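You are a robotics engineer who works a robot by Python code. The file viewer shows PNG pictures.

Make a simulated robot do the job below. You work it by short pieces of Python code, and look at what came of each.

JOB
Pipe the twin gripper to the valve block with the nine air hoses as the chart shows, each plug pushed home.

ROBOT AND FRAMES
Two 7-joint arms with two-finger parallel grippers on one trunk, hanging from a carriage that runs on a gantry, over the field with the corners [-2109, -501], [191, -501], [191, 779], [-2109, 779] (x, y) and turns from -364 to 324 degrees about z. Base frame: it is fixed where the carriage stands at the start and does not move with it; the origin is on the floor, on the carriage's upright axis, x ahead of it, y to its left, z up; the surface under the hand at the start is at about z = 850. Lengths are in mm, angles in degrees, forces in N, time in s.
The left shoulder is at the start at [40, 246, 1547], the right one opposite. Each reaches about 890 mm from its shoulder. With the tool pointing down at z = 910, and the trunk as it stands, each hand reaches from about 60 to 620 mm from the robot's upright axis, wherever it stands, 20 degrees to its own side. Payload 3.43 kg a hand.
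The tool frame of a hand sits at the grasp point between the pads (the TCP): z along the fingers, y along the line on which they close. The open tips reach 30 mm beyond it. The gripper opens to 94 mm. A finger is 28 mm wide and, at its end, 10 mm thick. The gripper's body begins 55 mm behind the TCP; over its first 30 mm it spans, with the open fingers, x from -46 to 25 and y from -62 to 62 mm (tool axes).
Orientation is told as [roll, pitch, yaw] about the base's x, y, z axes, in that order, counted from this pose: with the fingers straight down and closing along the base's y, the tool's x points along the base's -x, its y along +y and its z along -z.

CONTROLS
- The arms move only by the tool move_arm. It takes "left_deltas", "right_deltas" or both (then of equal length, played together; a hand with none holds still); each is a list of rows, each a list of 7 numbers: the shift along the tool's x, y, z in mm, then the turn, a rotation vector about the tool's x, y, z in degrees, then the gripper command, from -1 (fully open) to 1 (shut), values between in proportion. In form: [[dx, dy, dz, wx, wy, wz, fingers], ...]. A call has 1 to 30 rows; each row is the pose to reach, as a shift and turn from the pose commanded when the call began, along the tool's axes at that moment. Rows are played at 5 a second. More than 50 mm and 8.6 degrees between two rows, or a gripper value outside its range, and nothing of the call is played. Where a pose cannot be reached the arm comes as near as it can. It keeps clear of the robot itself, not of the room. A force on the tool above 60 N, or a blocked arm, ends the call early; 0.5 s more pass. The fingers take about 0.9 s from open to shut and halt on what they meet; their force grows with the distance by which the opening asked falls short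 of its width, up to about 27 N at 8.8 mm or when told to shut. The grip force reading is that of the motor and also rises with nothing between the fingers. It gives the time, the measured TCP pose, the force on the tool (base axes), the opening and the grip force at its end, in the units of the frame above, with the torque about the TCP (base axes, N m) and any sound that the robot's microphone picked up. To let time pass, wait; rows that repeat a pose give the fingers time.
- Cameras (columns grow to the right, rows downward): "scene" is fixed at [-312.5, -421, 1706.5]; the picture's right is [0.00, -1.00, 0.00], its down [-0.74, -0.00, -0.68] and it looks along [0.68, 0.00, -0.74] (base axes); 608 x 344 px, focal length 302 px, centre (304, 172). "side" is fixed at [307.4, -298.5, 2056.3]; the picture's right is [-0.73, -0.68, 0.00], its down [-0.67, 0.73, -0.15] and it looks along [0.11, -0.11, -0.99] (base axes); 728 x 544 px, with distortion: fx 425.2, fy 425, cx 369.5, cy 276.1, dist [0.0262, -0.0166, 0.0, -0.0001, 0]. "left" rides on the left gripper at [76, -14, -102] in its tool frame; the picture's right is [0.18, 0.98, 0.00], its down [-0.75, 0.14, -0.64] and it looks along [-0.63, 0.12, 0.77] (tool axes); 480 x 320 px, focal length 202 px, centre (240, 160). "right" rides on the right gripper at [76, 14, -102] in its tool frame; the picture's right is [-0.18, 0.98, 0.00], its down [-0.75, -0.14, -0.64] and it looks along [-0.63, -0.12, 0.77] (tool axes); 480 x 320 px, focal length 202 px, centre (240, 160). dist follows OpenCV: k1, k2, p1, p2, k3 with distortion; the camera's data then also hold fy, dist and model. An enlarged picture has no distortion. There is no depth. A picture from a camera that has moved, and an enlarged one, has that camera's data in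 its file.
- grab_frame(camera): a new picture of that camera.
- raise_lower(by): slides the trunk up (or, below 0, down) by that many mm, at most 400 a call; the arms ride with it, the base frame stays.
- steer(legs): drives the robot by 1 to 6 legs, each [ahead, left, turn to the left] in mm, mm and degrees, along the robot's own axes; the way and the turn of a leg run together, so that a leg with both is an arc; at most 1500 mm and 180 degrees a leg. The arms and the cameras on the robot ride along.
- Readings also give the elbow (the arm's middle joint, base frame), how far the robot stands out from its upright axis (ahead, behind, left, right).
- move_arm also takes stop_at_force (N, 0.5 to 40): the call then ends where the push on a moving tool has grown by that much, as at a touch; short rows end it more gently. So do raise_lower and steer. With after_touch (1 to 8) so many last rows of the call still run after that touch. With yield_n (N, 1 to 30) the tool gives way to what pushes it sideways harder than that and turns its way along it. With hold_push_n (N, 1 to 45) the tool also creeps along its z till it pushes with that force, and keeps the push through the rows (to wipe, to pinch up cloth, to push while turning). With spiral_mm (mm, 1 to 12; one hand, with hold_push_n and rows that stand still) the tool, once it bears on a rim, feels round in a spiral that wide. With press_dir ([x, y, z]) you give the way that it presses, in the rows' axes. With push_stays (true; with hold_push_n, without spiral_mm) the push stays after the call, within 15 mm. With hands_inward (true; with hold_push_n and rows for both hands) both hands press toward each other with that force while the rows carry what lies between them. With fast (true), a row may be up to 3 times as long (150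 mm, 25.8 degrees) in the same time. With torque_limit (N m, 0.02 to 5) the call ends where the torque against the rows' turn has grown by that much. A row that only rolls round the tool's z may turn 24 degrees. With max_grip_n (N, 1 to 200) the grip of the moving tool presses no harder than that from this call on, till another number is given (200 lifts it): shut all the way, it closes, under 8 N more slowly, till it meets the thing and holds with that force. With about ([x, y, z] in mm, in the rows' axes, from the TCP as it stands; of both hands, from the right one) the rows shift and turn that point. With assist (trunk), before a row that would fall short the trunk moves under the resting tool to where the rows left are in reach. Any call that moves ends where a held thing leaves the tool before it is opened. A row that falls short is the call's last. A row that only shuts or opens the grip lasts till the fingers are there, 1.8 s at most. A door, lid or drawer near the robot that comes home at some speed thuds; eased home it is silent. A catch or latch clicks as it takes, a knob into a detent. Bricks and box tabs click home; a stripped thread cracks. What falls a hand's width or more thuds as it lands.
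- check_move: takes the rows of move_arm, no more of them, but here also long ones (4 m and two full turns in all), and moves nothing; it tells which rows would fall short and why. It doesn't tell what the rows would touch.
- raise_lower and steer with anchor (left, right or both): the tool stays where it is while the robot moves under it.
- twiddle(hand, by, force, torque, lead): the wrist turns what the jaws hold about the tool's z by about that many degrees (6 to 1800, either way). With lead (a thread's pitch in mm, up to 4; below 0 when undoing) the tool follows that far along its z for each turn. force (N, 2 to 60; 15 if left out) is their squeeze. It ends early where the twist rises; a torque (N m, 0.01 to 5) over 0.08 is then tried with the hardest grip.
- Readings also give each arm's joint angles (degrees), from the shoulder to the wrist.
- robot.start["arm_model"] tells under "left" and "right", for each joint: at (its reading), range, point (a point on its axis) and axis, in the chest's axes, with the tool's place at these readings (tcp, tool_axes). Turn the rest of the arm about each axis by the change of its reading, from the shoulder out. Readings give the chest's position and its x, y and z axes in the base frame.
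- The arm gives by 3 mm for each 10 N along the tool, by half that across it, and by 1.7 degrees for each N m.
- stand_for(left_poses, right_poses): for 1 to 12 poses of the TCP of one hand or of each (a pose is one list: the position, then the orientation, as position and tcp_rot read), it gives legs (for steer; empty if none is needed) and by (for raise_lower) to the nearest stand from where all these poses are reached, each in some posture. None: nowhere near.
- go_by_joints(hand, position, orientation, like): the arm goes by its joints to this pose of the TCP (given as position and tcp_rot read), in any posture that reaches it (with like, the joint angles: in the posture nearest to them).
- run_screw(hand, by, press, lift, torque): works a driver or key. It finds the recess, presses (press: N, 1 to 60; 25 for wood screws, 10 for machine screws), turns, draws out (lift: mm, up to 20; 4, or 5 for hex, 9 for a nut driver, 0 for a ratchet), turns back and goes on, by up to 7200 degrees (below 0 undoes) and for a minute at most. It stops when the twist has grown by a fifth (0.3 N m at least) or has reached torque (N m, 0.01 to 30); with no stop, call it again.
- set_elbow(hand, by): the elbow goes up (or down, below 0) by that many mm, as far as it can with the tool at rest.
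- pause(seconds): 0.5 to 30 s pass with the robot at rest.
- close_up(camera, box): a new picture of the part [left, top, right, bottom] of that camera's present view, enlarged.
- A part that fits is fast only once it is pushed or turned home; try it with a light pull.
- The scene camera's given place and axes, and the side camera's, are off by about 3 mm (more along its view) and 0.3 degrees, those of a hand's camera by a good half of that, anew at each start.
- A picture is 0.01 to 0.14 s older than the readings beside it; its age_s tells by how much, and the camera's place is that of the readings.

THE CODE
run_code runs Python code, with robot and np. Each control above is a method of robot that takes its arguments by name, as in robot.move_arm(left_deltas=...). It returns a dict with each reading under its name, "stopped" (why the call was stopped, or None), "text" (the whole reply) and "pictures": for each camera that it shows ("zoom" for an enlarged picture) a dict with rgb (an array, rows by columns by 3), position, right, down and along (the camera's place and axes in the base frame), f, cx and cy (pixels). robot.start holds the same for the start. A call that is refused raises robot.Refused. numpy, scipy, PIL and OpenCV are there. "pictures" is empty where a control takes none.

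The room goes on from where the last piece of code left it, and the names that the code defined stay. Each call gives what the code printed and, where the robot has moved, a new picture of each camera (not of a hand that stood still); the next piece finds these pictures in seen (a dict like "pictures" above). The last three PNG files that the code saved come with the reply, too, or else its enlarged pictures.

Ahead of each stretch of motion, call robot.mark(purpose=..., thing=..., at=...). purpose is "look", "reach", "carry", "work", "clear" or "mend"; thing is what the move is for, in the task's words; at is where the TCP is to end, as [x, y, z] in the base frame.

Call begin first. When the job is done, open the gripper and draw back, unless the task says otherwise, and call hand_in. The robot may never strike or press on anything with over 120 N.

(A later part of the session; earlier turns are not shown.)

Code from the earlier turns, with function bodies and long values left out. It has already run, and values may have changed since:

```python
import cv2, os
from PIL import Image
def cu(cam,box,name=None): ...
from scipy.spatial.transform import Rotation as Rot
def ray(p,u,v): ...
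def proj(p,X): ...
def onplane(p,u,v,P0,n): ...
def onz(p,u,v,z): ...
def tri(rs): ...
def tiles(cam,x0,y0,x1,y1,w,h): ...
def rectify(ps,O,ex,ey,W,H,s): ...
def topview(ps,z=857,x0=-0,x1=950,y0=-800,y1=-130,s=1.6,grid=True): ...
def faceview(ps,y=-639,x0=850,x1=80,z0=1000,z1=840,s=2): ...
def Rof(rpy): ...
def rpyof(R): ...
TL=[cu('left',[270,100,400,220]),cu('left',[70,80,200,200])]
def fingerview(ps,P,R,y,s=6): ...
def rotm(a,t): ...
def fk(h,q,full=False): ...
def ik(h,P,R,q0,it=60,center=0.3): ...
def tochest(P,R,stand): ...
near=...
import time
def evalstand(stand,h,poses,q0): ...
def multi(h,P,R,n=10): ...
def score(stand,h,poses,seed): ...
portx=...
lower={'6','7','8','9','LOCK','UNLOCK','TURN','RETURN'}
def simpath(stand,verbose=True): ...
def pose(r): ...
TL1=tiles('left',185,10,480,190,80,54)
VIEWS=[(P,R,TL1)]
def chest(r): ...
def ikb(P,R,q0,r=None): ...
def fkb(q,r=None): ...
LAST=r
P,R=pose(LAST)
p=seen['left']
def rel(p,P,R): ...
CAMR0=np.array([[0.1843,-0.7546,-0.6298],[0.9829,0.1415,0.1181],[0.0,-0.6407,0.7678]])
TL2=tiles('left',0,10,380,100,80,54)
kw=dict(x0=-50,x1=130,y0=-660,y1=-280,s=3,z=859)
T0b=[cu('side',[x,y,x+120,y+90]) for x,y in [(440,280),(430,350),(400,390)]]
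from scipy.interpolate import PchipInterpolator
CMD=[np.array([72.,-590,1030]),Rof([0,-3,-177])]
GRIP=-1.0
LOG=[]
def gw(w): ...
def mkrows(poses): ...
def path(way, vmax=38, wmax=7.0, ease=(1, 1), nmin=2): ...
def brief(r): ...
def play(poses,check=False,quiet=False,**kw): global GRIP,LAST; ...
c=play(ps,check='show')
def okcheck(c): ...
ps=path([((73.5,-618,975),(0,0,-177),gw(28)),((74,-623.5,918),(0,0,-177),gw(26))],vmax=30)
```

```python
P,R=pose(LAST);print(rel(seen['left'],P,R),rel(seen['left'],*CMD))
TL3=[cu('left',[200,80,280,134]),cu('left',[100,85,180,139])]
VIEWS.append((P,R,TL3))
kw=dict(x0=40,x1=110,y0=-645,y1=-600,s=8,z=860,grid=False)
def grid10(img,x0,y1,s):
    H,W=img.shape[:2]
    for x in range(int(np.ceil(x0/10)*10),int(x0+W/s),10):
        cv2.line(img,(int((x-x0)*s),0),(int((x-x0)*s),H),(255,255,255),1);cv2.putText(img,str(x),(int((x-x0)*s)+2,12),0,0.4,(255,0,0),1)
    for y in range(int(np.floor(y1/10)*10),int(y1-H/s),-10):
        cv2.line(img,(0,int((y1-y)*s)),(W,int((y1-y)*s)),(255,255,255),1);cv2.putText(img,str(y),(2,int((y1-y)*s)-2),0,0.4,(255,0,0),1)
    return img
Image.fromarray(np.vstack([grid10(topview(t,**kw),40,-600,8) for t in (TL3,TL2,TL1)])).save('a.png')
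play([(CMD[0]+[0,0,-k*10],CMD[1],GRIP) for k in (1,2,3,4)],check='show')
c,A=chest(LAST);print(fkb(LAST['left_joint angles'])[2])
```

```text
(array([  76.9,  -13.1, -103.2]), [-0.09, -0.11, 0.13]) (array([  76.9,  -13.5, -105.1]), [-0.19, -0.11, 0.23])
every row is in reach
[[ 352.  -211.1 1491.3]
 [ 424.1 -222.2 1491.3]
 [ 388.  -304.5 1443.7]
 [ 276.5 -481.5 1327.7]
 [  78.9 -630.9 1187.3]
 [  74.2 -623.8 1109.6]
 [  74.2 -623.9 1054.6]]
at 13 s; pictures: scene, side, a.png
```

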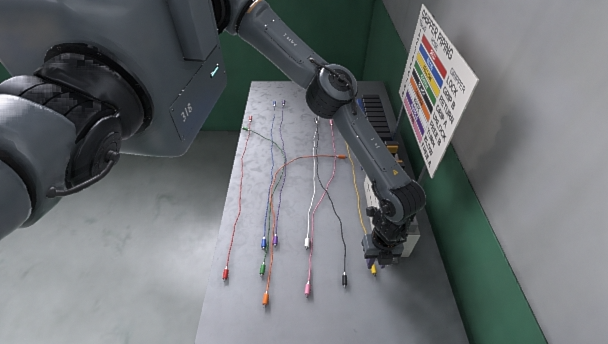

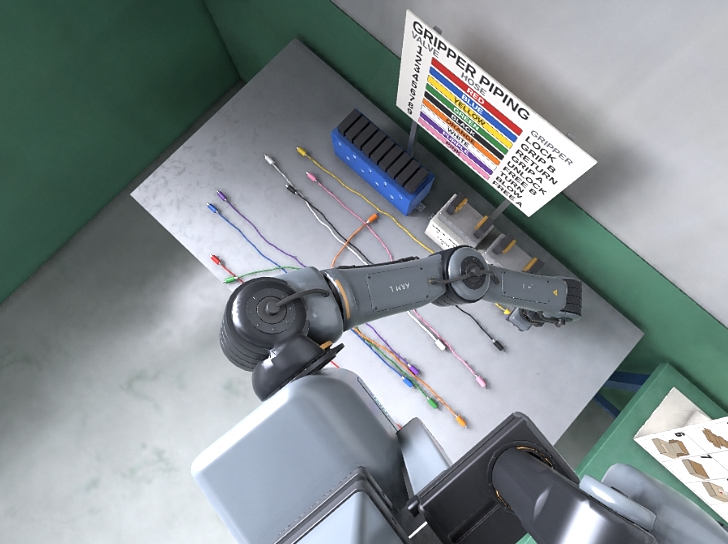

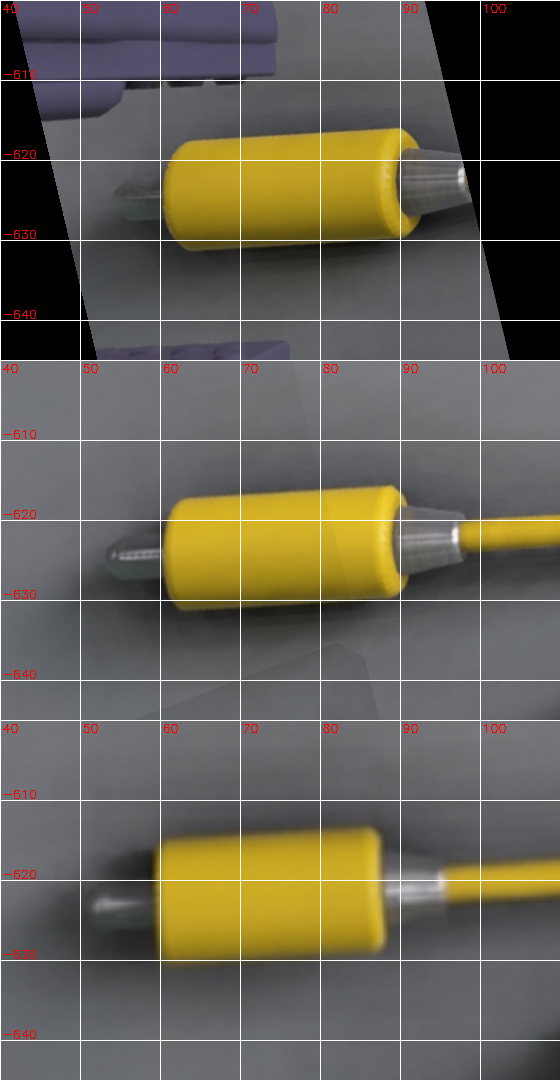

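```python
Rv=CMD[1].copy()
zs=[913,908,903,898,894,891,889,887.5]+list(np.arange(886.5,876,-0.7))
r=play([(np.array([74.5,-623.3,z]),Rv,GRIP) for z in zs],stop_at_force=3)
print(rel(r['pictures']['left'],*pose(r)))
z=cu('left',[180,80,300,160],'a.png')
```

```text
t 17.7 stop stopped in row 22 (left hand): the force on the tool changed by as much as was asked; the commanded pose now lies on the row's line, as far along as the tool got P [  73.8 -623.8  880.7] rot [0.1, 0.0, -177.1] dP [0. 0. 0.] F [-0.3, -0.3, 0.5] T [-0.01, 0.01, -0.02] open 25.9 0.2 q [59, -24, -146, 20, -45, 23, 79]
   | left joints allow a turn about the tool's z of: [250.0, -100.0]
   | stopped in row 22 (left hand): the force on the tool changed by as much as was asked; the commanded pose now lies on the row's line, as far along as the tool got
Traceback (most recent call last):
  File "code20", line 5, in <module>
    print(rel(r['pictures']['left'],*pose(r)))
              ~~~~~~~~~~~~~^^^^^^^^
KeyError: 'left'
at 18 s; pictures: scene, left, side
```

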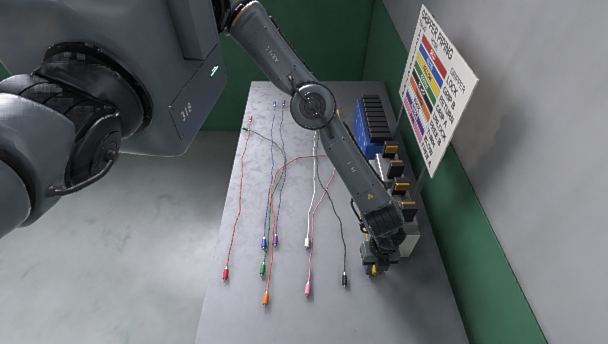

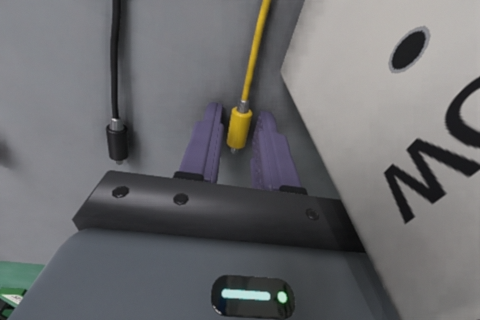

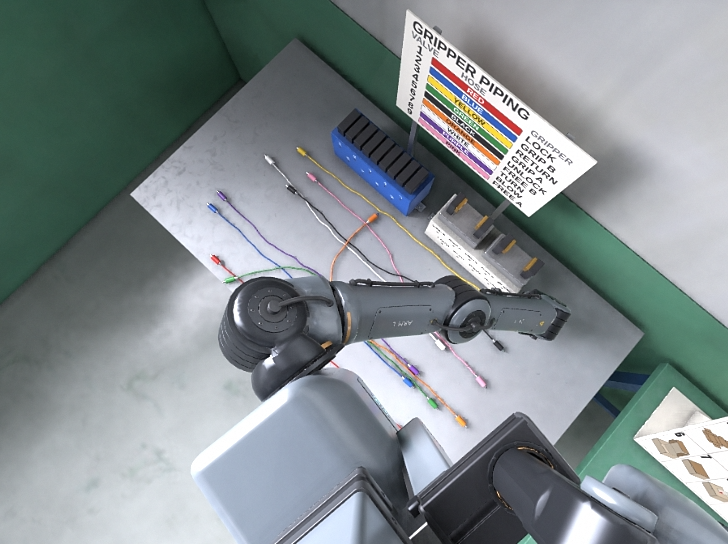

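```python
P,R=pose(LAST);g=robot.grab_frame(camera='left')['pictures']['left'];print(rel(g,P,R))
TL4=[cu('left',[200,95,280,149]),cu('left',[80,115,160,169]),cu('left',[370,20,450,74])]
VIEWS.append((P,R,TL4))
Rv=Rof([0,0,-177])
CMD[0]=np.array([74.3,-623.4,880.5]);CMD[1]=Rv
r=play([(np.array([74.3,-623.4,881.5]),Rv,1.0)]*3)
TL5=[cu('left',[200,95,280,149])]
Image.fromarray(np.hstack([TL4[0]['rgb'],TL5[0]['rgb'],TL4[2]['rgb']])).save('a.png')
ps=path([((76,-600,886),(0,0,-174),1),((80,-574,881.5),(0,0,-170),1)],vmax=15)
play(ps+[(np.array([85,-574,885]),Rof([0,-th,-170]),1) for th in (7,14,20)],check='show')
```

```text
(array([  74.8,  -13.7, -102.4]), [0.05, -0.23, 0.03])
t 18.3 stop None P [  73.6 -623.6  880.9] rot [0.0, 0.0, -177.1] dP [-0.7 -0.2 -0.6] F [0.0, 0.6, 0.4] T [0.01, 0.01, 0.02] open 12.6 27.0 q [59, -24, -146, 20, -45, 23, 79]
   | left joints allow a turn about the tool's z of: [250.0, -100.0]
every row is in reach
at 18 s; pictures: scene, left, side, a.png
```

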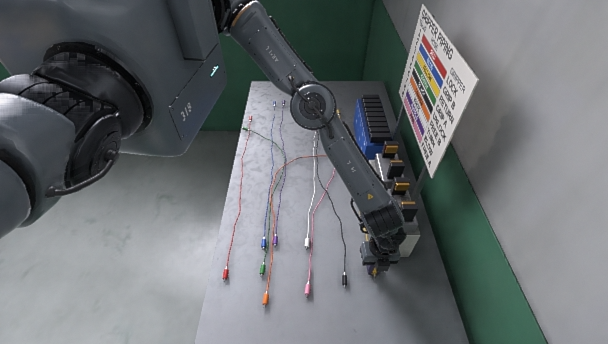

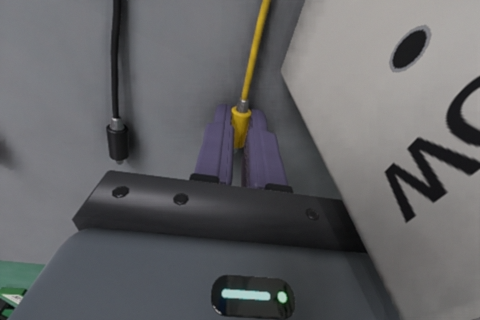

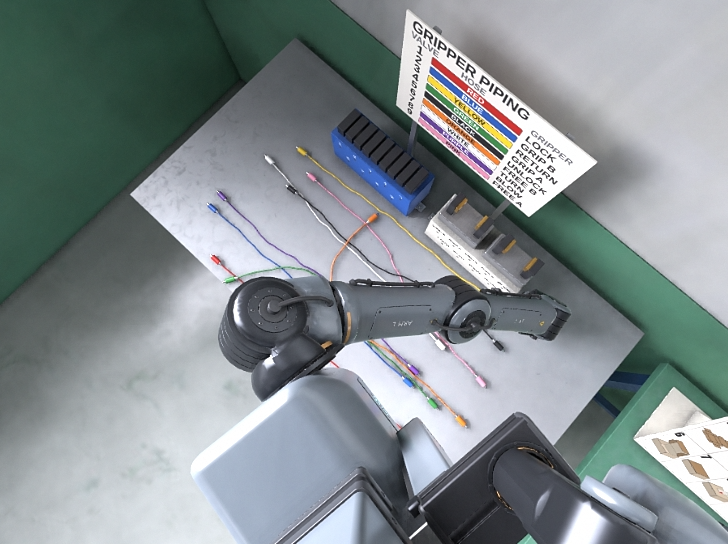

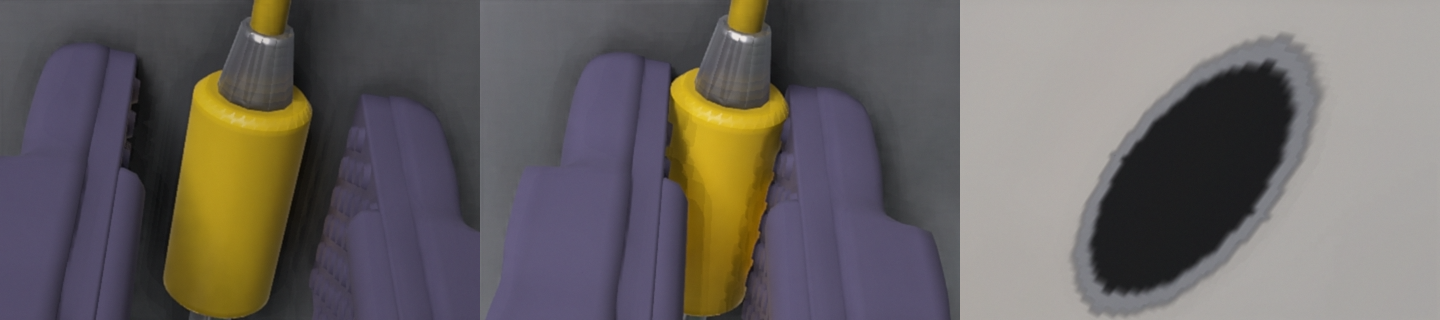

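```python
ZT=850.0
CT=np.array([14.,0,30])
def fvec(ph): return np.array([np.cos(np.radians(ph)),np.sin(np.radians(ph)),0])
def gpose(xy,ph,th=20,back=16.0,clear=0.8):
    R=Rof([0,-th,ph]);C=np.array([xy[0],xy[1],ZT+clear])-back*fvec(ph)
    return C-R@CT,R
robot.mark(purpose="carry",thing="yellow hose, gripper-side plug (out of the corner, for a leaning grip)",at=[80,-574,881.5])
ps=path([((76,-600,886),(0,0,-174),1),((80,-574,881.5),(0,0,-170),1)],vmax=15)
r=play(ps+[(ps[-1][0],ps[-1][1],gw(22))]*2)
robot.mark(purpose="reach",thing="yellow hose, gripper-side plug",at=[float(v) for v in gpose((81,-574),-170)[0]])
ps=[(*gpose((81,-573.8),-170,th,back=14+th/10,clear=3),gw(22)) for th in (2,6,11,16,19,20)]
r=play(ps)
P,R=pose(LAST);g=robot.grab_frame(camera='left')['pictures']['left'];print(rel(g,P,R))
TL6=[cu('left',[200,95,280,149]),cu('left',[100,95,180,149])]
VIEWS.append((P,R,TL6))
Image.fromarray(grid10(topview(TL6,x0=20,x1=120,y0=-600,y1=-520,s=8,z=857,grid=False),20,-520,8)).save('a.png')
Image.fromarray(TL6[0]['rgb']).save('b.png')
```

```text
t 20.4 stop None P [  79.9 -574.9  881.8] rot [-0.1, 0.0, -170.0] dP [-0.1 -0.9  0.3] F [-0.3, 0.4, -0.1] T [0.01, 0.01, 0.01] open 21.4 0.0 q [60, -12, -119, 42, -54, -4, 79]
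   | left joints allow a turn about the tool's z of: [270.0, -190.0]
t 22.0 stop None P [  94.5 -571.4  885.2] rot [-0.1, -20.1, -170.2] dP [ 0.6  0.1 -0.8] F [0.5, 0.4, -0.3] T [0.02, -0.01, 0.01] open 21.4 0.2 q [60, 9, -116, 68, -31, -12, 74]
   | left joints allow a turn about the tool's z of: [270.0, -200.0]
(array([  76.5,  -14.2, -102.6]), [-0.04, -0.08, -0.09])
at 22 s; pictures: scene, left, side, a.png, b.png
```

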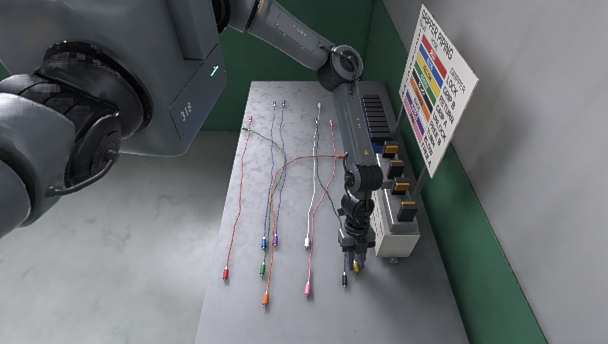

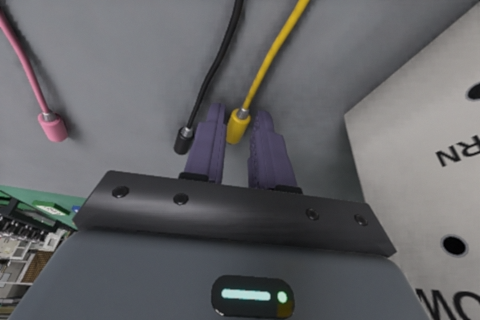

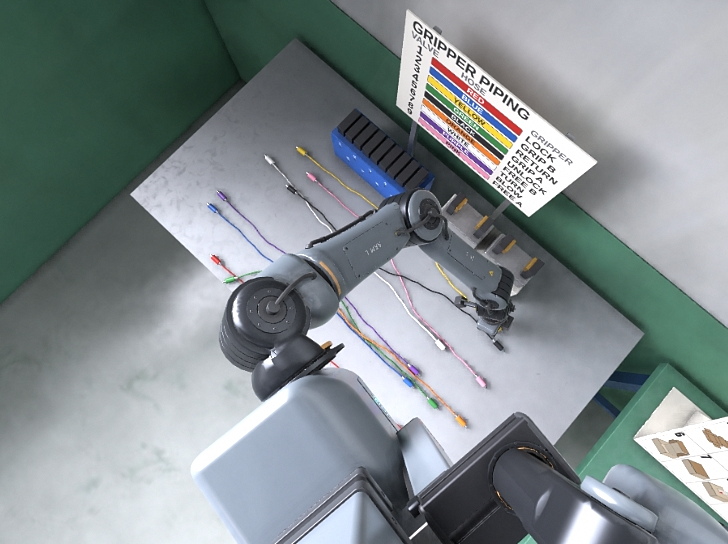

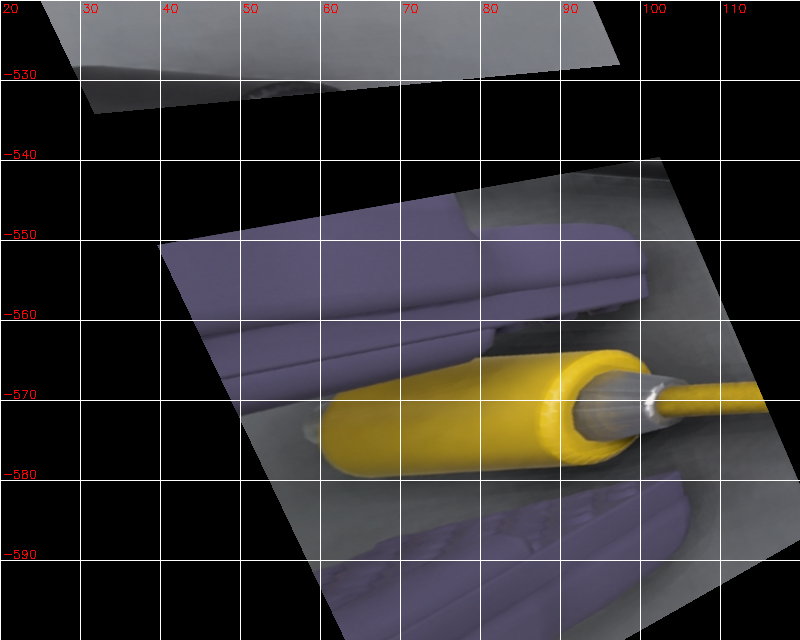

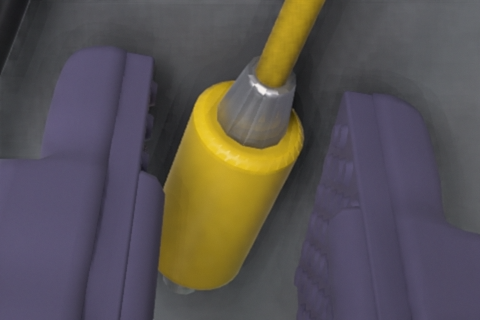

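```python
from scipy.optimize import least_squares, minimize
TL6+= [cu('left',[400,60,480,114]),cu('left',[400,215,480,269]),cu('left',[150,110,230,164]),cu('left',[15,100,95,154]),cu('left',[305,90,385,144])]
def nrm(p,u,v): return np.array([(u+0.5-p['cx'])/p['f'],(v+0.5-p['cy'])/p['f']])
def camR(p): return np.array([p['right'],p['down'],p['along']]).T
def findport(ps,X,s=8,w=12):
    img=rectify(ps,np.array(X)+[w,0,w],[-1,0,0],[0,0,-1],2*w*s,2*w*s,s)
    valid=img.sum(2)>0
    g=img.astype(float).max(2);g=cv2.GaussianBlur(g,(0,0),1.5)
    if valid.mean()<0.3: return None,img
    bg=np.median(g[valid]);v2=cv2.erode(valid.astype(np.uint8),np.ones((7,7)))>0
    if not v2.any(): return None,img
    lo=np.percentile(g[v2],1.5)
    m=((g<(lo+0.45*(bg-lo)))&v2).astype(np.uint8)
    n,lab,stt,cen=cv2.connectedComponentsWithStats(m)
    best=None
    for i in range(1,n):
        a=stt[i,4]/s/s;bw,bh=stt[i,2]/s,stt[i,3]/s
        if 15<a<50 and abs(bw-bh)<1.6 and a>0.68*bw*bh:
            d=np.hypot(*(cen[i]-w*s))
            if best is None or d<best[0]: best=(d,cen[i],np.sqrt(4*a/np.pi))
    if best is None: return None,img
    return (np.array(X)+[w-best[1][0]/s,0,w-best[1][1]/s],best[2]),img
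def portnom(n): return np.array([portx[n]-2,-639.,890 if n in lower else 942])
POBS=[]
for vi,(P,R,ps) in enumerate(VIEWS):
    for n in portx:
        f,img=findport(ps,portnom(n))
        if f is not None:
            X=(f[0]-ps[0]['position'])@camR(ps[0]);POBS.append((vi,n,X[:2]/X[2]));print(vi,n,f[0],round(f[1],1))
Image.fromarray(np.vstack([np.hstack([t['rgb'] for t in (TL6[4],TL4[1],TL3[1])]),np.hstack([t['rgb'] for t in (TL6[5],TL6[6],TL6[2])])])).save('a.png')
print({k:v for k,v in TL6[0].items() if k!='rgb'})
```

```text
0 3 [ 618.1 -639.   942.2] 5.9
0 4 [ 562.1 -639.   942.2] 5.9
0 5 [ 506.2 -639.   942.1] 5.9
0 6 [ 702.4 -639.   890.1] 5.9
0 7 [ 646.4 -639.   890.1] 5.9
0 8 [ 590.4 -639.   890.1] 5.8
0 9 [ 534.4 -639.   890.1] 5.8
0 GRIP A [ 370.4 -639.   942.2] 6.4
0 FREE A [ 314.5 -639.   942.2] 6.4
0 FREE B [ 202.9 -639.   942.2] 6.4
0 BLOW [ 147.1 -639.   942.2] 6.4
0 LOCK [ 342.6 -639.   890.3] 6.4
0 TURN [ 230.9 -639.   890.3] 6.3
0 RETURN [ 175.1 -639.   890.3] 6.3
4 BLOW [ 149.2 -639.   940.1] 6.5
{'position': array([ 197.7, -539.3,  955.3]), 'right': array([ 0.3, -0.9, -0.1]), 'down': array([-0.5, -0.2,  0.9]), 'along': array([-0.8, -0.3, -0.5]), 'f': 1195.9, 'cx': 240.0, 'cy': 385.2, 'age_s': 0.028}
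at 22 s; pictures: a.png
```

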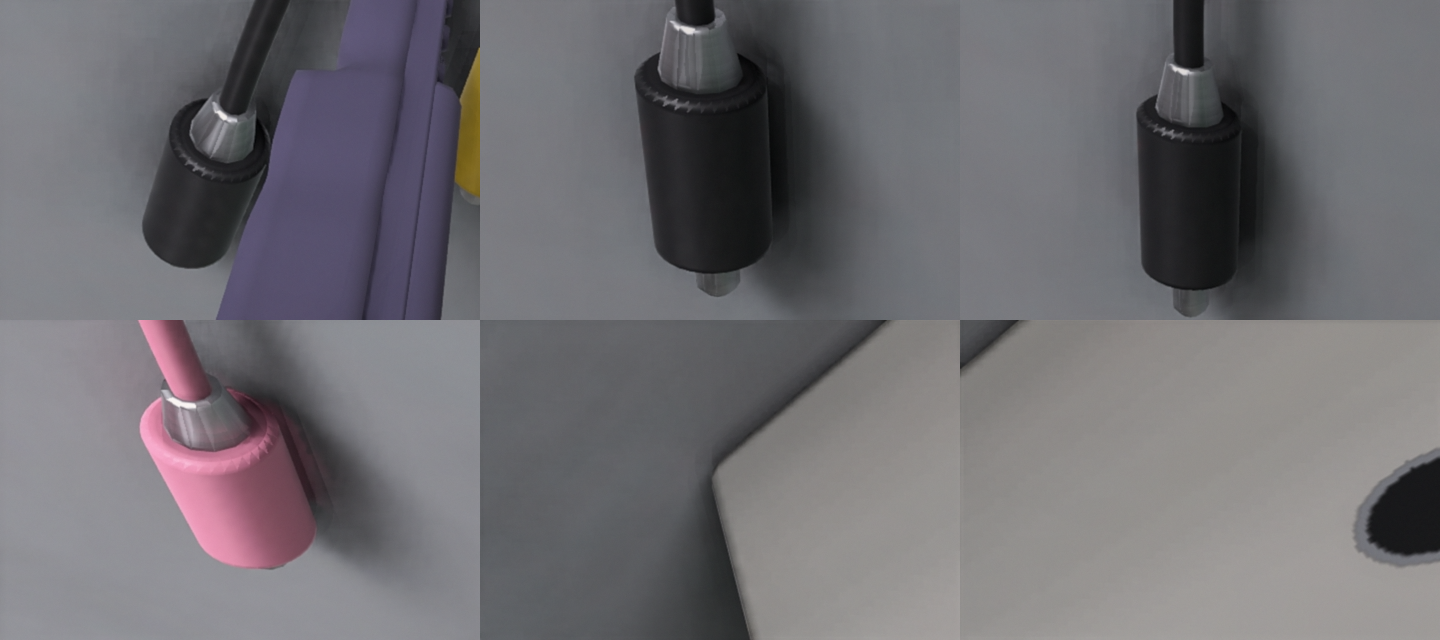

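```python
from scipy.spatial import ConvexHull
from scipy.ndimage import map_coordinates
PL_L,PL_R=14.0,7.0
_a=np.linspace(0,2*np.pi,40,endpoint=False)
def plugpts(c,d):
    d=d/np.linalg.norm(d);u=np.cross(d,[0.03,0.02,1]);u/=np.linalg.norm(u);v=np.cross(d,u)
    ring=np.outer(np.cos(_a),u)+np.outer(np.sin(_a),v)
    prof=[(PL_L,PL_R-1.1),(PL_L-0.32,PL_R-0.32),(PL_L-1.1,PL_R)]
    return np.vstack([c+sg*l*d+r*ring for l,r in prof for sg in (1,-1)]),ring
def outline(p,c,d,n=90):
    uv=proj(p,plugpts(c,d)[0])-0.5;h=uv[ConvexHull(uv).vertices];h=np.vstack([h,h[:1]])
    s=np.r_[0,np.cumsum(np.linalg.norm(np.diff(h,axis=0),axis=1))]
    t=(np.arange(n)+0.5)/n*s[-1];f=lambda t:np.stack([np.interp(t%s[-1],s,h[:,0]),np.interp(t%s[-1],s,h[:,1])],1)
    x=f(t);tg=f(t+1.5)-f(t-1.5);tg/=np.linalg.norm(tg,axis=1)[:,None]
    return x,np.stack([tg[:,1],-tg[:,0]],1)
def mosaic(ps,X,half=34,n=360):
    # virtual pinhole camera aimed at X
    p0=ps[0];o=p0['position'];al=X-o;dist=np.linalg.norm(al);al=al/dist
    rt=np.cross(p0['down'],al);rt/=np.linalg.norm(rt);dn=np.cross(al,rt)
    s=n/(2*half)
    img=rectify(ps,X-(half-0.5/s)*rt-(half-0.5/s)*dn,rt,dn,n,n,s)
    return dict(rgb=img,position=o,right=rt,down=dn,along=al,f=s*dist,cx=n/2,cy=n/2)
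def edgescore(lab,p,c,d,e):
    x,nv=outline(p,c,d)
    a=np.stack([map_coordinates(lab[...,k],(x-e*nv).T[::-1],order=1,mode='nearest') for k in range(3)],1)
    b=np.stack([map_coordinates(lab[...,k],(x+e*nv).T[::-1],order=1,mode='nearest') for k in range(3)],1)
    return np.sqrt(np.linalg.norm(a-b,axis=1)+1).mean()
def labof(p,sig):
    l=cv2.cvtColor(p['rgb'],cv2.COLOR_RGB2LAB).astype(np.float32);l[...,1:]*=1.5
    return cv2.GaussianBlur(l,(0,0),sig)
def fitgen(p,fn,x0,rng_,steps):
    best=None;lab=labof(p,2.5)
    import itertools
    cand=[]
    for dx in itertools.product(*[np.arange(-r,r+1e-6,s) for r,s in zip(rng_,steps)]):
        x=np.array(x0)+dx;cand.append((edgescore(lab,p,*fn(x),4.0),x))
    cand.sort(key=lambda t:-t[0]);lab1=labof(p,1.0);res=[]
    for _,x in cand[:3]:
        for lb,e,sc_ in ((lab,3.5,0.6),(lab1,1.6,0.25)):
            sim=np.vstack([x,x+np.diag(np.array(steps)*sc_)])
            o=minimize(lambda x:-edgescore(lb,p,*fn(x),e),x,method='Nelder-Mead',options=dict(initial_simplex=sim,xatol=0.03,fatol=1e-3,maxfev=150));x=o.x
        res.append((-o.fun,x))
    return max(res,key=lambda t:t[0])
def drawplug(p,c,d,img=None):
    img=p['rgb'].copy() if img is None else img
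    x,_=outline(p,c,d,60)
    for q in x: cv2.circle(img,tuple(np.round(q).astype(int)),1,(0,255,255),-1)
    ring=plugpts(c,d)[1]
    for l,r in ((-14,4.3),(19.5,2.7)):
        for q in proj(p,c+l*d+r*ring[::2])-0.5: cv2.circle(img,tuple(np.round(q).astype(int)),1,(255,0,255),-1)
    return img
def fitplug(ps,x,y,ph,z=857.,r=(4.5,4.5,6)):
    m=mosaic(ps,np.array([x,y,z]))
    fn=lambda v:(np.array([v[0],v[1],z]),fvec(v[2]))
    sc_,v=fitgen(m,fn,[x,y,ph],r,(1.5,1.5,6))
    return v,sc_,drawplug(m,*fn(v))
TL6.append(cu('left',[415,65,480,114]))
f,img=findport(TL6,portnom('RETURN'));print(f)
t=time.time();GOBS=[];ims=[]
for vi,c in [(0,'black'),(0,'pink'),(0,'yellow'),(1,'black'),(1,'pink'),(1,'yellow'),(1,'orange'),(2,'black'),(2,'yellow'),(3,'black'),(3,'yellow'),(4,'black'),(4,'pink')]:
    ps=VIEWS[vi][2];x,y,ph=near[c]
    v,s_,im=fitplug(ps,x+1,y-(3 if (vi and c in('pink','orange')) else 0),ph)
    print(vi,c,v,round(s_,2));ims.append(im)
    X=(np.array([v[0],v[1],857])-ps[0]['position'])@camR(ps[0]);GOBS.append((vi,c,X[:2]/X[2]))
ims+= [ims[0]*0]*2
Image.fromarray(np.vstack([np.hstack(ims[i:i+5]) for i in (0,5,10)])).save('a.png');print(time.time()-t)
```

```text
None
0 black [  39.7 -536.1  175.4] 5.18
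0 pink [  13.  -429.8  172. ] 6.16
0 yellow [  73.7 -623.4  183.4] 6.9
1 black [  41.8 -537.1  175.6] 4.87
1 pink [  15.1 -431.4  172.2] 5.77
1 yellow [  75.3 -624.   183.7] 7.92
1 orange [ -11.3 -317.2  175.1] 6.5
2 black [  42.5 -536.9  175.2] 5.02
2 yellow [  75.9 -623.9  183.5] 8.08
3 black [  40.1 -536.8  175.1] 5.16
3 yellow [  73.5 -623.3  183.6] 7.97
4 black [  45.5 -536.4  174.6] 5.4
4 pink [  19.  -431.8  171.4] 5.35
7.770239353179932
at 22 s; pictures: a.png
```

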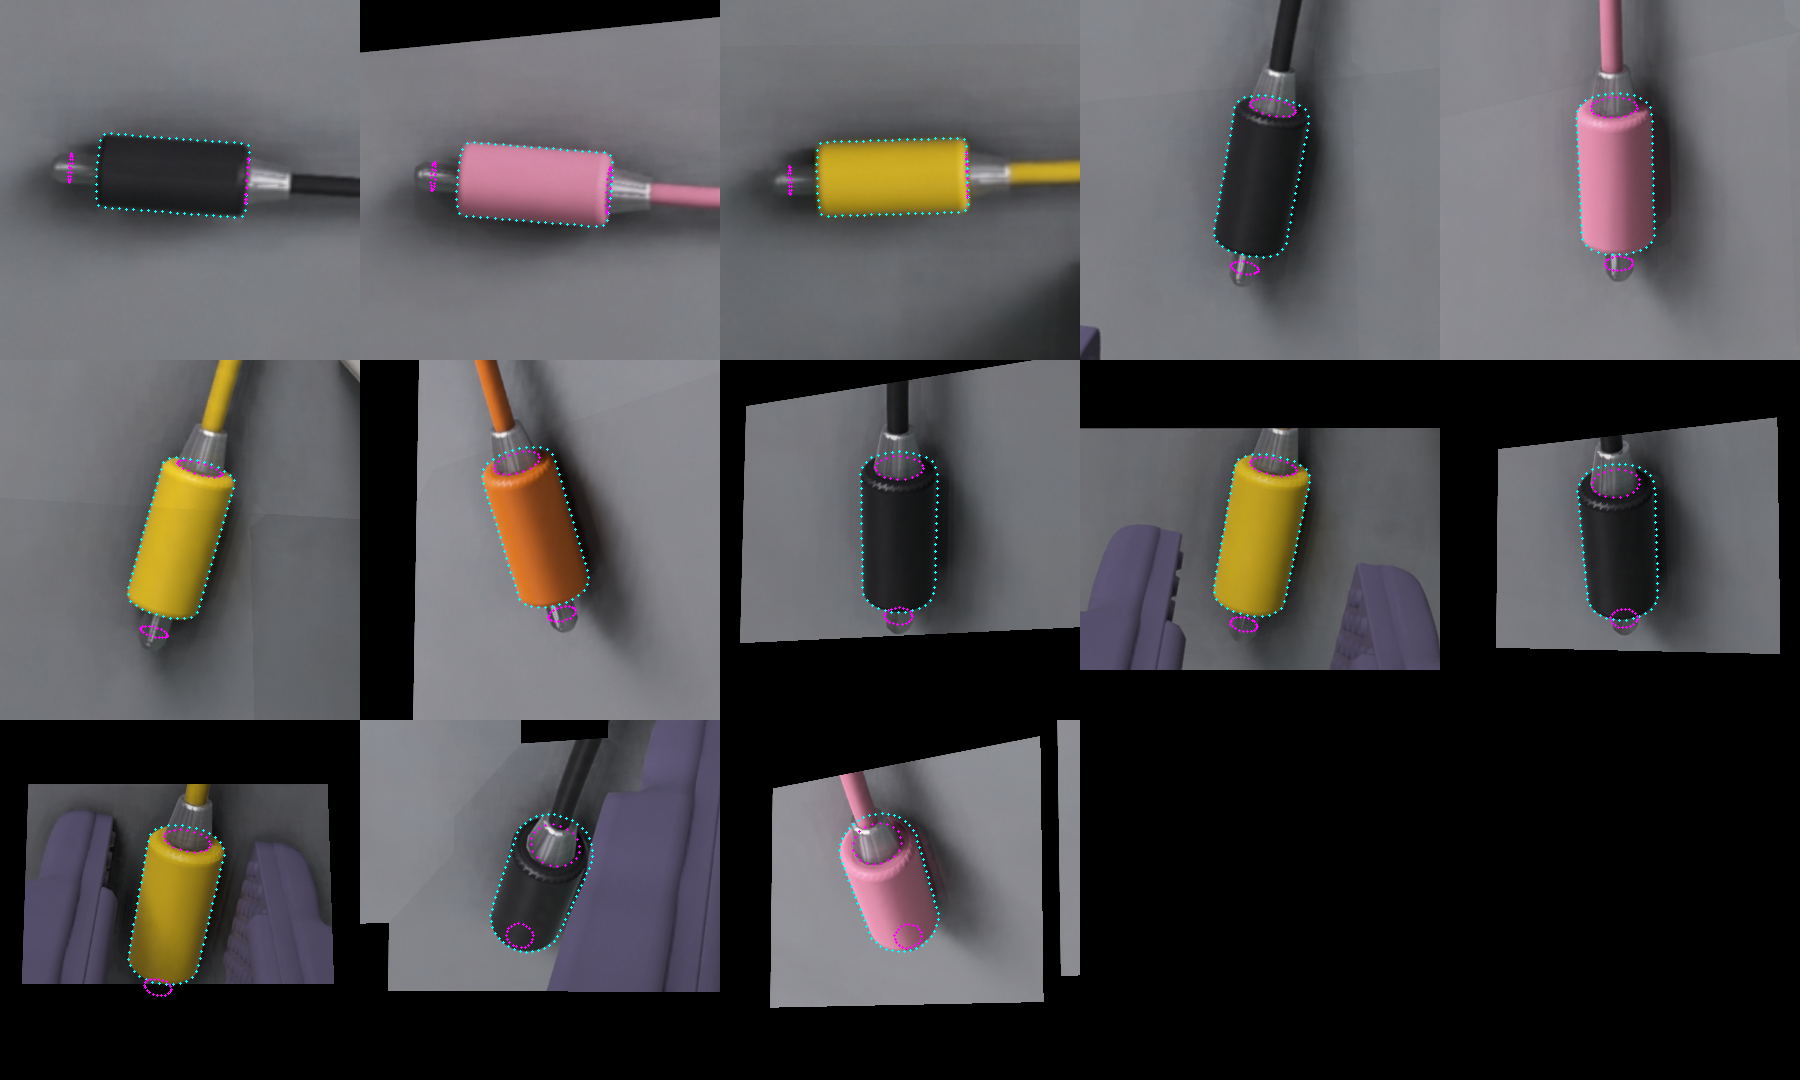

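```python
CP0=np.array([76.,-14,-102])
U_,_,Vt_=np.linalg.svd(CAMR0);CAMR0=U_@Vt_
f,img=findport(VIEWS[3][2],[148,-639,941],w=14);print(f)
if f is not None:
    X=(f[0]-VIEWS[3][2][0]['position'])@camR(VIEWS[3][2][0]);POBS.append((3,'BLOW',X[:2]/X[2]))
FOBS=[(TL6[0],152,57,21.4,-1,1),(TL6[0],344,92,21.4,1,1),(TL4[0],136,54,25.9,-1,1),(TL4[0],361,96,25.9,1,1),(TL[1],341,42,93.8,-1,1),(TL[1],344,131,93.8,-1,-1),(TL[0],161,51,93.8,1,1),(TL[0],128,126,93.8,1,-1)]
FOBS=[(nrm(p,u,v),w,sy,sx) for p,u,v,w,sy,sx in FOBS]
def viewpose(P,R,ps):
    # mean of the two noisy readings (TCP reading and the picture's camera place)
    p=ps[0];R2=camR(p)@CAMR0.T;U,_,Vt=np.linalg.svd(R+R2);Rm=U@Vt
    return (P+p['position']-Rm@CP0)/2,Rm
def gridpos(n,G):
    if n.isdigit(): return G[0]+[portx[n]-622,0,0 if n in lower else 52]
    return G[1]+[portx[n]-262,0,0 if n in lower else 52]
def BA(show=True):
    VP=[viewpose(*v) for v in VIEWS];cols=sorted({g[1] for g in GOBS});nv=len(VP)
    def unpack(x):
        return x[:3],x[3:6],x[6:8],x[8:14].reshape(2,3),x[14:14+6*nv].reshape(nv,6),x[14+6*nv:].reshape(-1,2)
    def res(x,split=False):
        dt,dr,fi,G,dv,pl=unpack(x);cp=CP0+dt;cr=Rot.from_rotvec(np.radians(dr)).as_matrix()@CAMR0
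        cams=[]
        for (P,R),d in zip(VP,dv):
            R=Rot.from_rotvec(np.radians(d[3:])).as_matrix()@R;cams.append((P+d[:3]+R@cp,R@cr))
        def e(o,Rc,X,n,sg):
            Y=(X-o)@Rc;return (Y[:2]-n*Y[2])/sg
        a=[e(*cams[vi],gridpos(n,G),m,0.15) for vi,n,m in POBS]
        b=[e(*cams[vi],np.r_[pl[cols.index(c)],857],m,0.35) for vi,c,m in GOBS]
        c=[e(cp,cr,np.array([sx*fi[0],sy*(w/2+fi[1]),30]),m,0.25) for m,w,sy,sx in FOBS]
        pri=[dt/2,dr/0.2,[(fi[0]-13.5)/0.7,fi[1]/1],(dv/[.5,.5,.5,.08,.08,.08]).ravel(),(G[0,1:]-G[1,1:])/0.5]
        if split: return np.array(a)*.15,np.array(b)*.35,np.array(c)*.25
        return np.concatenate([np.ravel(a),np.ravel(b),np.ravel(c),*pri])
    x0=np.r_[np.zeros(6),13.5,0,620,-639,888,260,-639,888,np.zeros(6*nv),np.ravel([near[c][:2] for c in cols])]
    o=least_squares(res,x0,loss='soft_l1');dt,dr,fi,G,dv,pl=unpack(o.x)
    sdv=np.sqrt(np.diag(np.linalg.inv(o.jac.T@o.jac)))
    if show:
        with np.printoptions(precision=2):
            print('dt',dt,sdv[:3],'dr',dr,sdv[3:6],'fi',fi);print('G',G,sdv[8:14]);print(dv);print(dict(zip(cols,pl)))
            for q in res(o.x,True): print(np.abs(q).max(1))
    return CP0+dt,Rot.from_rotvec(np.radians(dr)).as_matrix()@CAMR0,G
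CP,CR,G=BA()
```

```text
None
dt [-0.28  1.26 -1.63] [0.35 0.25 0.53] dr [ 0.07 -0.13  0.06] [0.08 0.09 0.07] fi [13.32  0.9 ]
G [[ 620.33 -640.51  889.98]
 [ 260.36 -640.53  889.94]] [0.55 0.57 0.67 0.39 0.45 0.51]
[[ 0.02  0.1   0.08 -0.    0.   -0.  ]
 [ 0.1   0.05  0.06  0.01 -0.01 -0.01]
 [-0.16 -0.05 -0.   -0.    0.    0.  ]
 [ 1.01 -0.06 -0.21 -0.   -0.01 -0.01]
 [-0.73 -0.05  0.55  0.01  0.03  0.03]]
{'black': array([  40.66, -537.05]), 'orange': array([ -12.6 , -314.83]), 'pink': array([  13.96, -430.2 ]), 'yellow': array([  74.39, -624.56])}
[0.03 0.02 0.02 0.02 0.01 0.01 0.02 0.03 0.02 0.02 0.01 0.02 0.01 0.02
 0.01]
[0.11 0.07 0.11 0.05 0.09 0.02 0.   0.07 0.07 0.09 0.14 0.28 0.13]
[0.29 0.07 0.2  0.2  0.07 0.22 0.25 0.25]
at 22 s; pictures: none, as the robot has not moved
```

```python
def calp(p,P,R):
    q=dict(p);q['position']=P+R@CP;M=R@CR;q['right'],q['down'],q['along']=M[:,0],M[:,1],M[:,2];return q
def bestpose():
    P,R=pose(LAST);g=robot.grab_frame(camera='left')['pictures']['left']
    return (*viewpose(P,R,[g]),g)
def shots(Xs,P,R,g,w=80):
    out=[];gc=calp(g,P,R);h=w*2/3
    for X in Xs:
        u,v=proj(gc,X)
        if not(-10<u<490 and -10<v<330) or (X-gc['position'])@gc['along']<20: continue
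        u=float(np.clip(u-w/2,0,480-w));v=float(np.clip(v-h/2,0,320-h))
        out.append(cu('left',[u,v,u+w,v+h]))
    return out
def lookplug(x,y,ph,z=857.,r=(4.5,4.5,6),P=None,R=None):
    Pb,Rb,g=bestpose();P=Pb if P is None else P;R=Rb if R is None else R
    X=np.array([x,y,z]);up=R@CR[:,1]
    ts=[calp(t,P,R) for t in shots([X+12*up,X-12*up],P,R,g)]+[calp(g,P,R)]
    ts=ts[:-1]
    v,s_,im=fitplug(ts,x,y,ph,z,r);print('plug',v,round(s_,2),'pose-CMD',Pb-CMD[0])
    return v,im
v,im=lookplug(78,-573,-175)
Image.fromarray(im).save('a.png')
```

```text
plug [  80.3 -573.  -176.6] 7.2 pose-CMD [ 0.9  0.3 -0.5]
at 22 s; pictures: a.png
```

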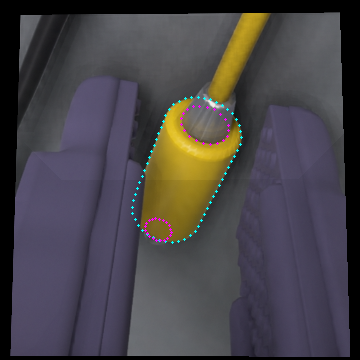

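```python
HOLD={}
def grasp(xy,ph,th=20,clear=0.8,back=16.0,n=2):
    P,R=gpose(xy,ph,th,back,clear)
    r=play([(P,R,GRIP)]*n+[(P,R,1.0)]*3)
    HOLD.update(c=R.T@(np.array([xy[0],xy[1],857.])-P),d=R.T@fvec(ph),th=th,dP=pose(r)[0]-P)
    return r
def tcpfor(c,ph,th=None):
    R=Rof([0,-(HOLD['th'] if th is None else th),ph]);return np.array(c,float)-R@HOLD['c']
def way(c,ph,g=1.0,th=None):
    th=HOLD['th'] if th is None else th
    return (tcpfor(c,ph,th),(0,-th,ph),g)
def port(n): return gridpos(n,G)
def pre(n,gap): return port(n)+[0,14+8.3+gap,0]
grasp((79.4,-573.5),-170)
print(HOLD)
def inhand(show=True,r=(3,3,4)):
    # plug pose in the tool frame: along, up, pitch
    g=robot.grab_frame(camera='left')['pictures']['left'];I=np.eye(3);Z=np.zeros(3)
    c0,d0=HOLD['c'],HOLD['d'];u0=np.cross([0,1,0],d0);u0*=-np.sign(u0[2])
    ts=[calp(t,Z,I) for t in shots([c0+12*CR[:,1],c0-12*CR[:,1]],Z,I,g)]
    m=mosaic(ts,c0,half=26,n=420)
    return m,c0,d0,u0
m,c0,d0,u0=inhand();im0=drawplug(m,c0,d0)
robot.mark(purpose="carry",thing="yellow hose plug to RETURN",at=[float(v) for v in tcpfor(pre('RETURN',0),-90)])
ps=path([way((90,-571,878),-163),way((140,-568,896),-120),way(pre('RETURN',20),-90)],vmax=25)
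r=play(ps,check=True)
m,c0,d0,u0=inhand();im1=drawplug(m,c0,d0)
Image.fromarray(np.hstack([im0,im1])).save('a.png')
```

```text
t 23.7 stop None P [  93.7 -571.6  883.1] rot [-0.1, -20.1, -170.2] dP [ 1.4 -0.4 -0.7] F [0.9, -0.4, 0.0] T [0.05, 0.03, 0.0] open 12.7 26.8 q [60, 8, -116, 67, -31, -11, 74]
   | left joints allow a turn about the tool's z of: [270.0, -200.0]
{'c': array([-3.2,  0. , 29.6]), 'd': array([-0.9, -0. ,  0.3]), 'th': 20, 'dP': array([ 1.4, -0.4, -0.7])}
t 27.0 stop None P [ 176.2 -586.2  916.4] rot [-0.1, -19.9, -90.0] dP [-0.2 -1.1 -0.3] F [-1.1, -0.1, 0.0] T [0.0, 0.04, -0.01] open 12.8 27.4 q [47, 19, -90, 81, -50, -54, 141]
   | left joints allow a turn about the tool's z of: [360.0, -180.0]
at 27 s; pictures: scene, left, side, a.png
```

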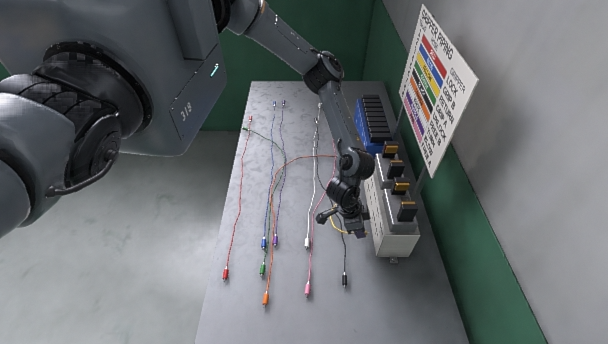

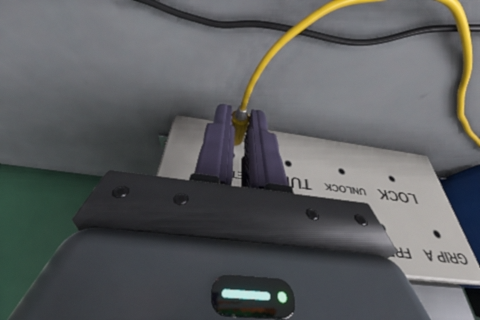

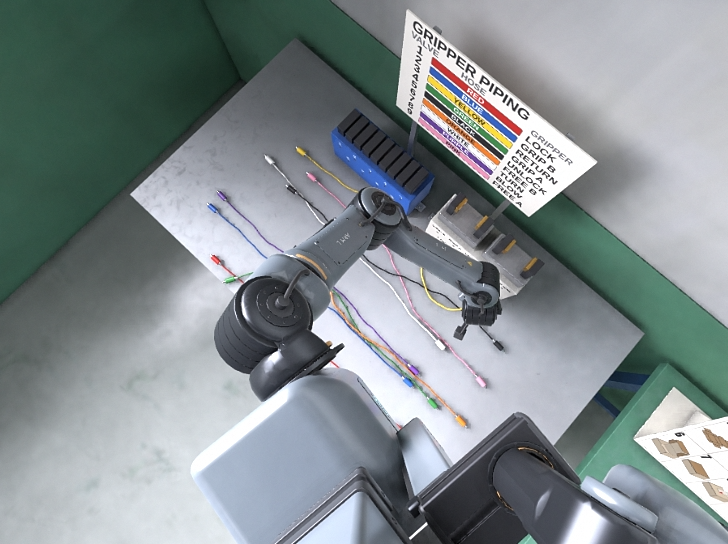

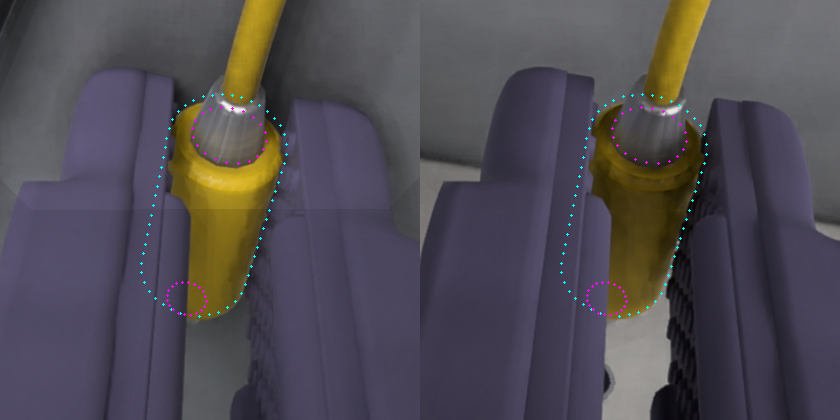

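```python
def locate(names,add=True,verbose=True):
    # true hand position from the ports in view (orientation from the readings)
    P,R,g=bestpose();rs=[];used=[];raw=[]
    for n in names:
        ts=shots([port(n)],P,R,g)
        if not ts: continue
        f,img=findport([calp(ts[0],P,R)],port(n),w=8)
        if f is None: continue
        o=P+R@CP;d=f[0]-o;d/=np.linalg.norm(d);rs.append((port(n),d));used.append((n,(f[0]-port(n))[[0,2]].round(1).tolist()))
        X=d@(R@CR);raw.append((n,X[:2]/X[2]))
    if verbose: print('ports seen minus model',used)
    A=np.eye(3)*np.array([1/0.6**2]*3);b=A@(P+R@CP)
    for o,d in rs:
        M=(np.eye(3)-np.outer(d,d))/0.25**2;A=A+M;b=b+M@o
    Pt=np.linalg.solve(A,b)-R@CP
    if add and raw:
        VIEWS.append((*pose(LAST),[g]))
        for n,m in raw: POBS.append((len(VIEWS)-1,n,m))
    if verbose: print('hand-CMD: read',P-CMD[0],'by ports',Pt-CMD[0],'rot',np.degrees(Rot.from_matrix(R@CMD[1].T).as_rotvec()).round(2).tolist())
    return Pt,R
GP=['GRIP A','FREE A','GRIP B','FREE B','BLOW','LOCK','UNLOCK','TURN','RETURN'];VPn=list('123456789')
Pt,R=locate(GP+['9','5'])
CP,CR,G=BA()
print('plug now',Pt+R@HOLD['c'],'port',port('RETURN'))
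```

```text
ports seen minus model [('GRIP A', [-0.6, 0.2]), ('FREE A', [-4.7, -4.5]), ('LOCK', [-0.6, 0.2]), ('UNLOCK', [-0.5, 0.2]), ('TURN', [-0.5, 0.1])]
hand-CMD: read [-0.9 -1.   0.4] by ports [-0.9  0.6  1.8] rot [-0.0, 0.0, -0.05]
dt [-0.29  1.37 -1.59] [0.33 0.24 0.51] dr [ 0.11 -0.14  0.07] [0.07 0.08 0.06] fi [13.32  0.89]
G [[ 620.21 -640.67  889.79]
 [ 260.2  -640.65  889.81]] [0.52 0.55 0.62 0.35 0.42 0.46]
[[-0.09  0.07  0.07  0.   -0.03 -0.01]
 [ 0.03 -0.02  0.06  0.   -0.   -0.01]
 [-0.23 -0.07  0.02 -0.    0.01  0.01]
 [ 0.9  -0.06 -0.21 -0.   -0.01 -0.01]
 [-0.84 -0.06  0.5   0.01  0.03  0.03]
 [ 0.31  0.15  0.   -0.    0.04 -0.01]]
{'black': array([  40.52, -537.06]), 'orange': array([ -12.77, -314.73]), 'pink': array([  13.83, -430.21]), 'yellow': array([  74.26, -624.58])}
[0.03 0.01 0.   0.03 0.01 0.01 0.02 0.02 0.01 0.02 0.02 0.01 0.02 0.01
 0.02 0.09 5.15 0.04 0.03 0.03]
[0.14 0.1  0.08 0.05 0.07 0.03 0.   0.09 0.07 0.1  0.14 0.31 0.15]
[0.28 0.05 0.2  0.18 0.08 0.24 0.24 0.24]
plug now [ 175.4 -597.6  891.8] port [ 176.2 -640.6  889.8]
at 27 s; pictures: 157_zoom.png, 158_zoom.png, 159_zoom.png
```

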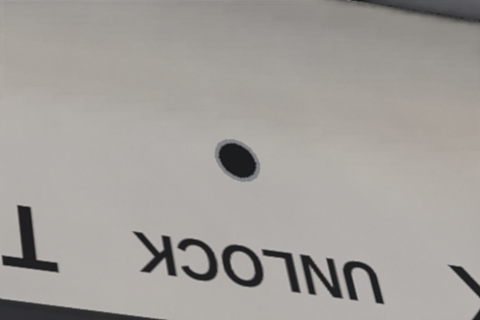

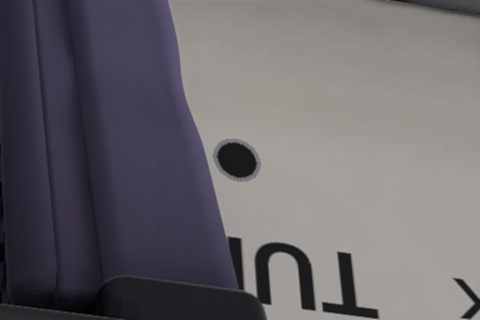

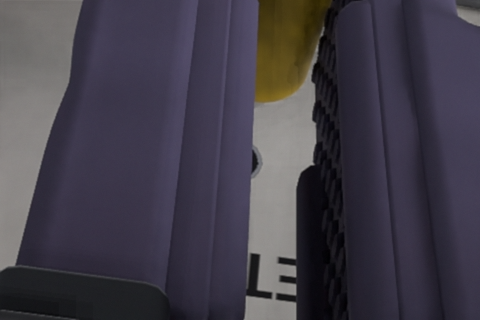

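```python
POBS[:]=[o for o in POBS if not(o[0]==len(VIEWS)-1 and o[1]=='FREE A')]
CP,CR,G=BA(False)
def locate(names,add=True,verbose=True):
    P,R,g=bestpose();obs=[]
    for n in names:
        ts=shots([port(n)],P,R,g)
        if not ts: continue
        f,img=findport([calp(ts[0],P,R)],port(n),w=7)
        if f is None: continue
        e=(f[0]-port(n))[[0,2]]
        if np.abs(e).max()<3.0 and 5.3<f[1]<7.2: obs.append((n,f[0],e))
    if len(obs)>2:
        med=np.median([o[2] for o in obs],0);obs=[o for o in obs if np.abs(o[2]-med).max()<1.5]
    if verbose: print('ports seen minus model',[(n,e.round(1).tolist()) for n,_,e in obs])
    o=P+R@CP;A=np.eye(3)/0.6**2;b=A@o;raw=[]
    for n,X,_ in obs:
        d=X-o;d/=np.linalg.norm(d);M=(np.eye(3)-np.outer(d,d))/0.25**2;A=A+M;b=b+M@port(n)
        Y=d@(R@CR);raw.append((n,Y[:2]/Y[2]))
    Pt=np.linalg.solve(A,b)-R@CP
    if add and raw:
        VIEWS.append((*pose(LAST),[g]))
        for n,m in raw: POBS.append((len(VIEWS)-1,n,m))
    if verbose: print('hand-CMD: read',P-CMD[0],'by ports',Pt-CMD[0],'rot',np.degrees(Rot.from_matrix(R@CMD[1].T).as_rotvec()).round(2).tolist())
    return Pt,R
Pt,R=locate(GP,add=False)
off=Pt-CMD[0]
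HOLD['c']=HOLD['c']+R.T@np.array([0,0,0.5])
robot.mark(purpose="work",thing="yellow hose plug into RETURN",at=[float(v) for v in tcpfor(pre('RETURN',-8.3),-90)])
Rp=Rof([0,-20,-90])
def inrows(n,gaps,off,g=1.0): return [(tcpfor(pre(n,gp),-90)-off,Rof([0,-HOLD['th'],-90]),g) for gp in gaps]
def depth(n,off=0):
    P,R=pose(LAST);c=P+R@HOLD['c'];print('plug centre - home',c-pre(n,-8.3))
r=play(inrows('RETURN',[17,13,9,6,3.5,2,1]+list(np.arange(0,-10.1,-1)),off),stop_at_force=6);depth('RETURN')
z=cu('left',[200,95,280,149],'a.png');z=cu('scene',[335,190,415,250],'b.png')
```

```text
ports seen minus model [('GRIP A', [-0.4, 0.2]), ('LOCK', [-0.4, 0.2]), ('UNLOCK', [-0.4, 0.1]), ('TURN', [-0.4, 0.1])]
hand-CMD: read [-0.9 -1.   0.4] by ports [-0.6 -0.9  0.3] rot [-0.0, 0.0, -0.05]
t 29.3 stop stopped in row 9 (left hand): the force on the tool changed by as much as was asked; the commanded pose now lies on the row's line, as far along as the tool got P [ 177.5 -604.1  915.5] rot [-0.2, -20.0, -90.1] dP [0. 0. 0.] F [-0.2, -0.2, 0.7] T [0.0, -0.03, 0.02] open 12.8 26.9 q [48, 18, -90, 78, -49, -52, 139]
   | left joints allow a turn about the tool's z of: [360.0, -170.0]
   | stopped in row 9 (left hand): the force on the tool changed by as much as was asked; the commanded pose now lies on the row's line, as far along as the tool got
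plug centre - home [ 1.2  9.4 -0.7]
at 29 s; pictures: scene, left, side, a.png, b.png
```

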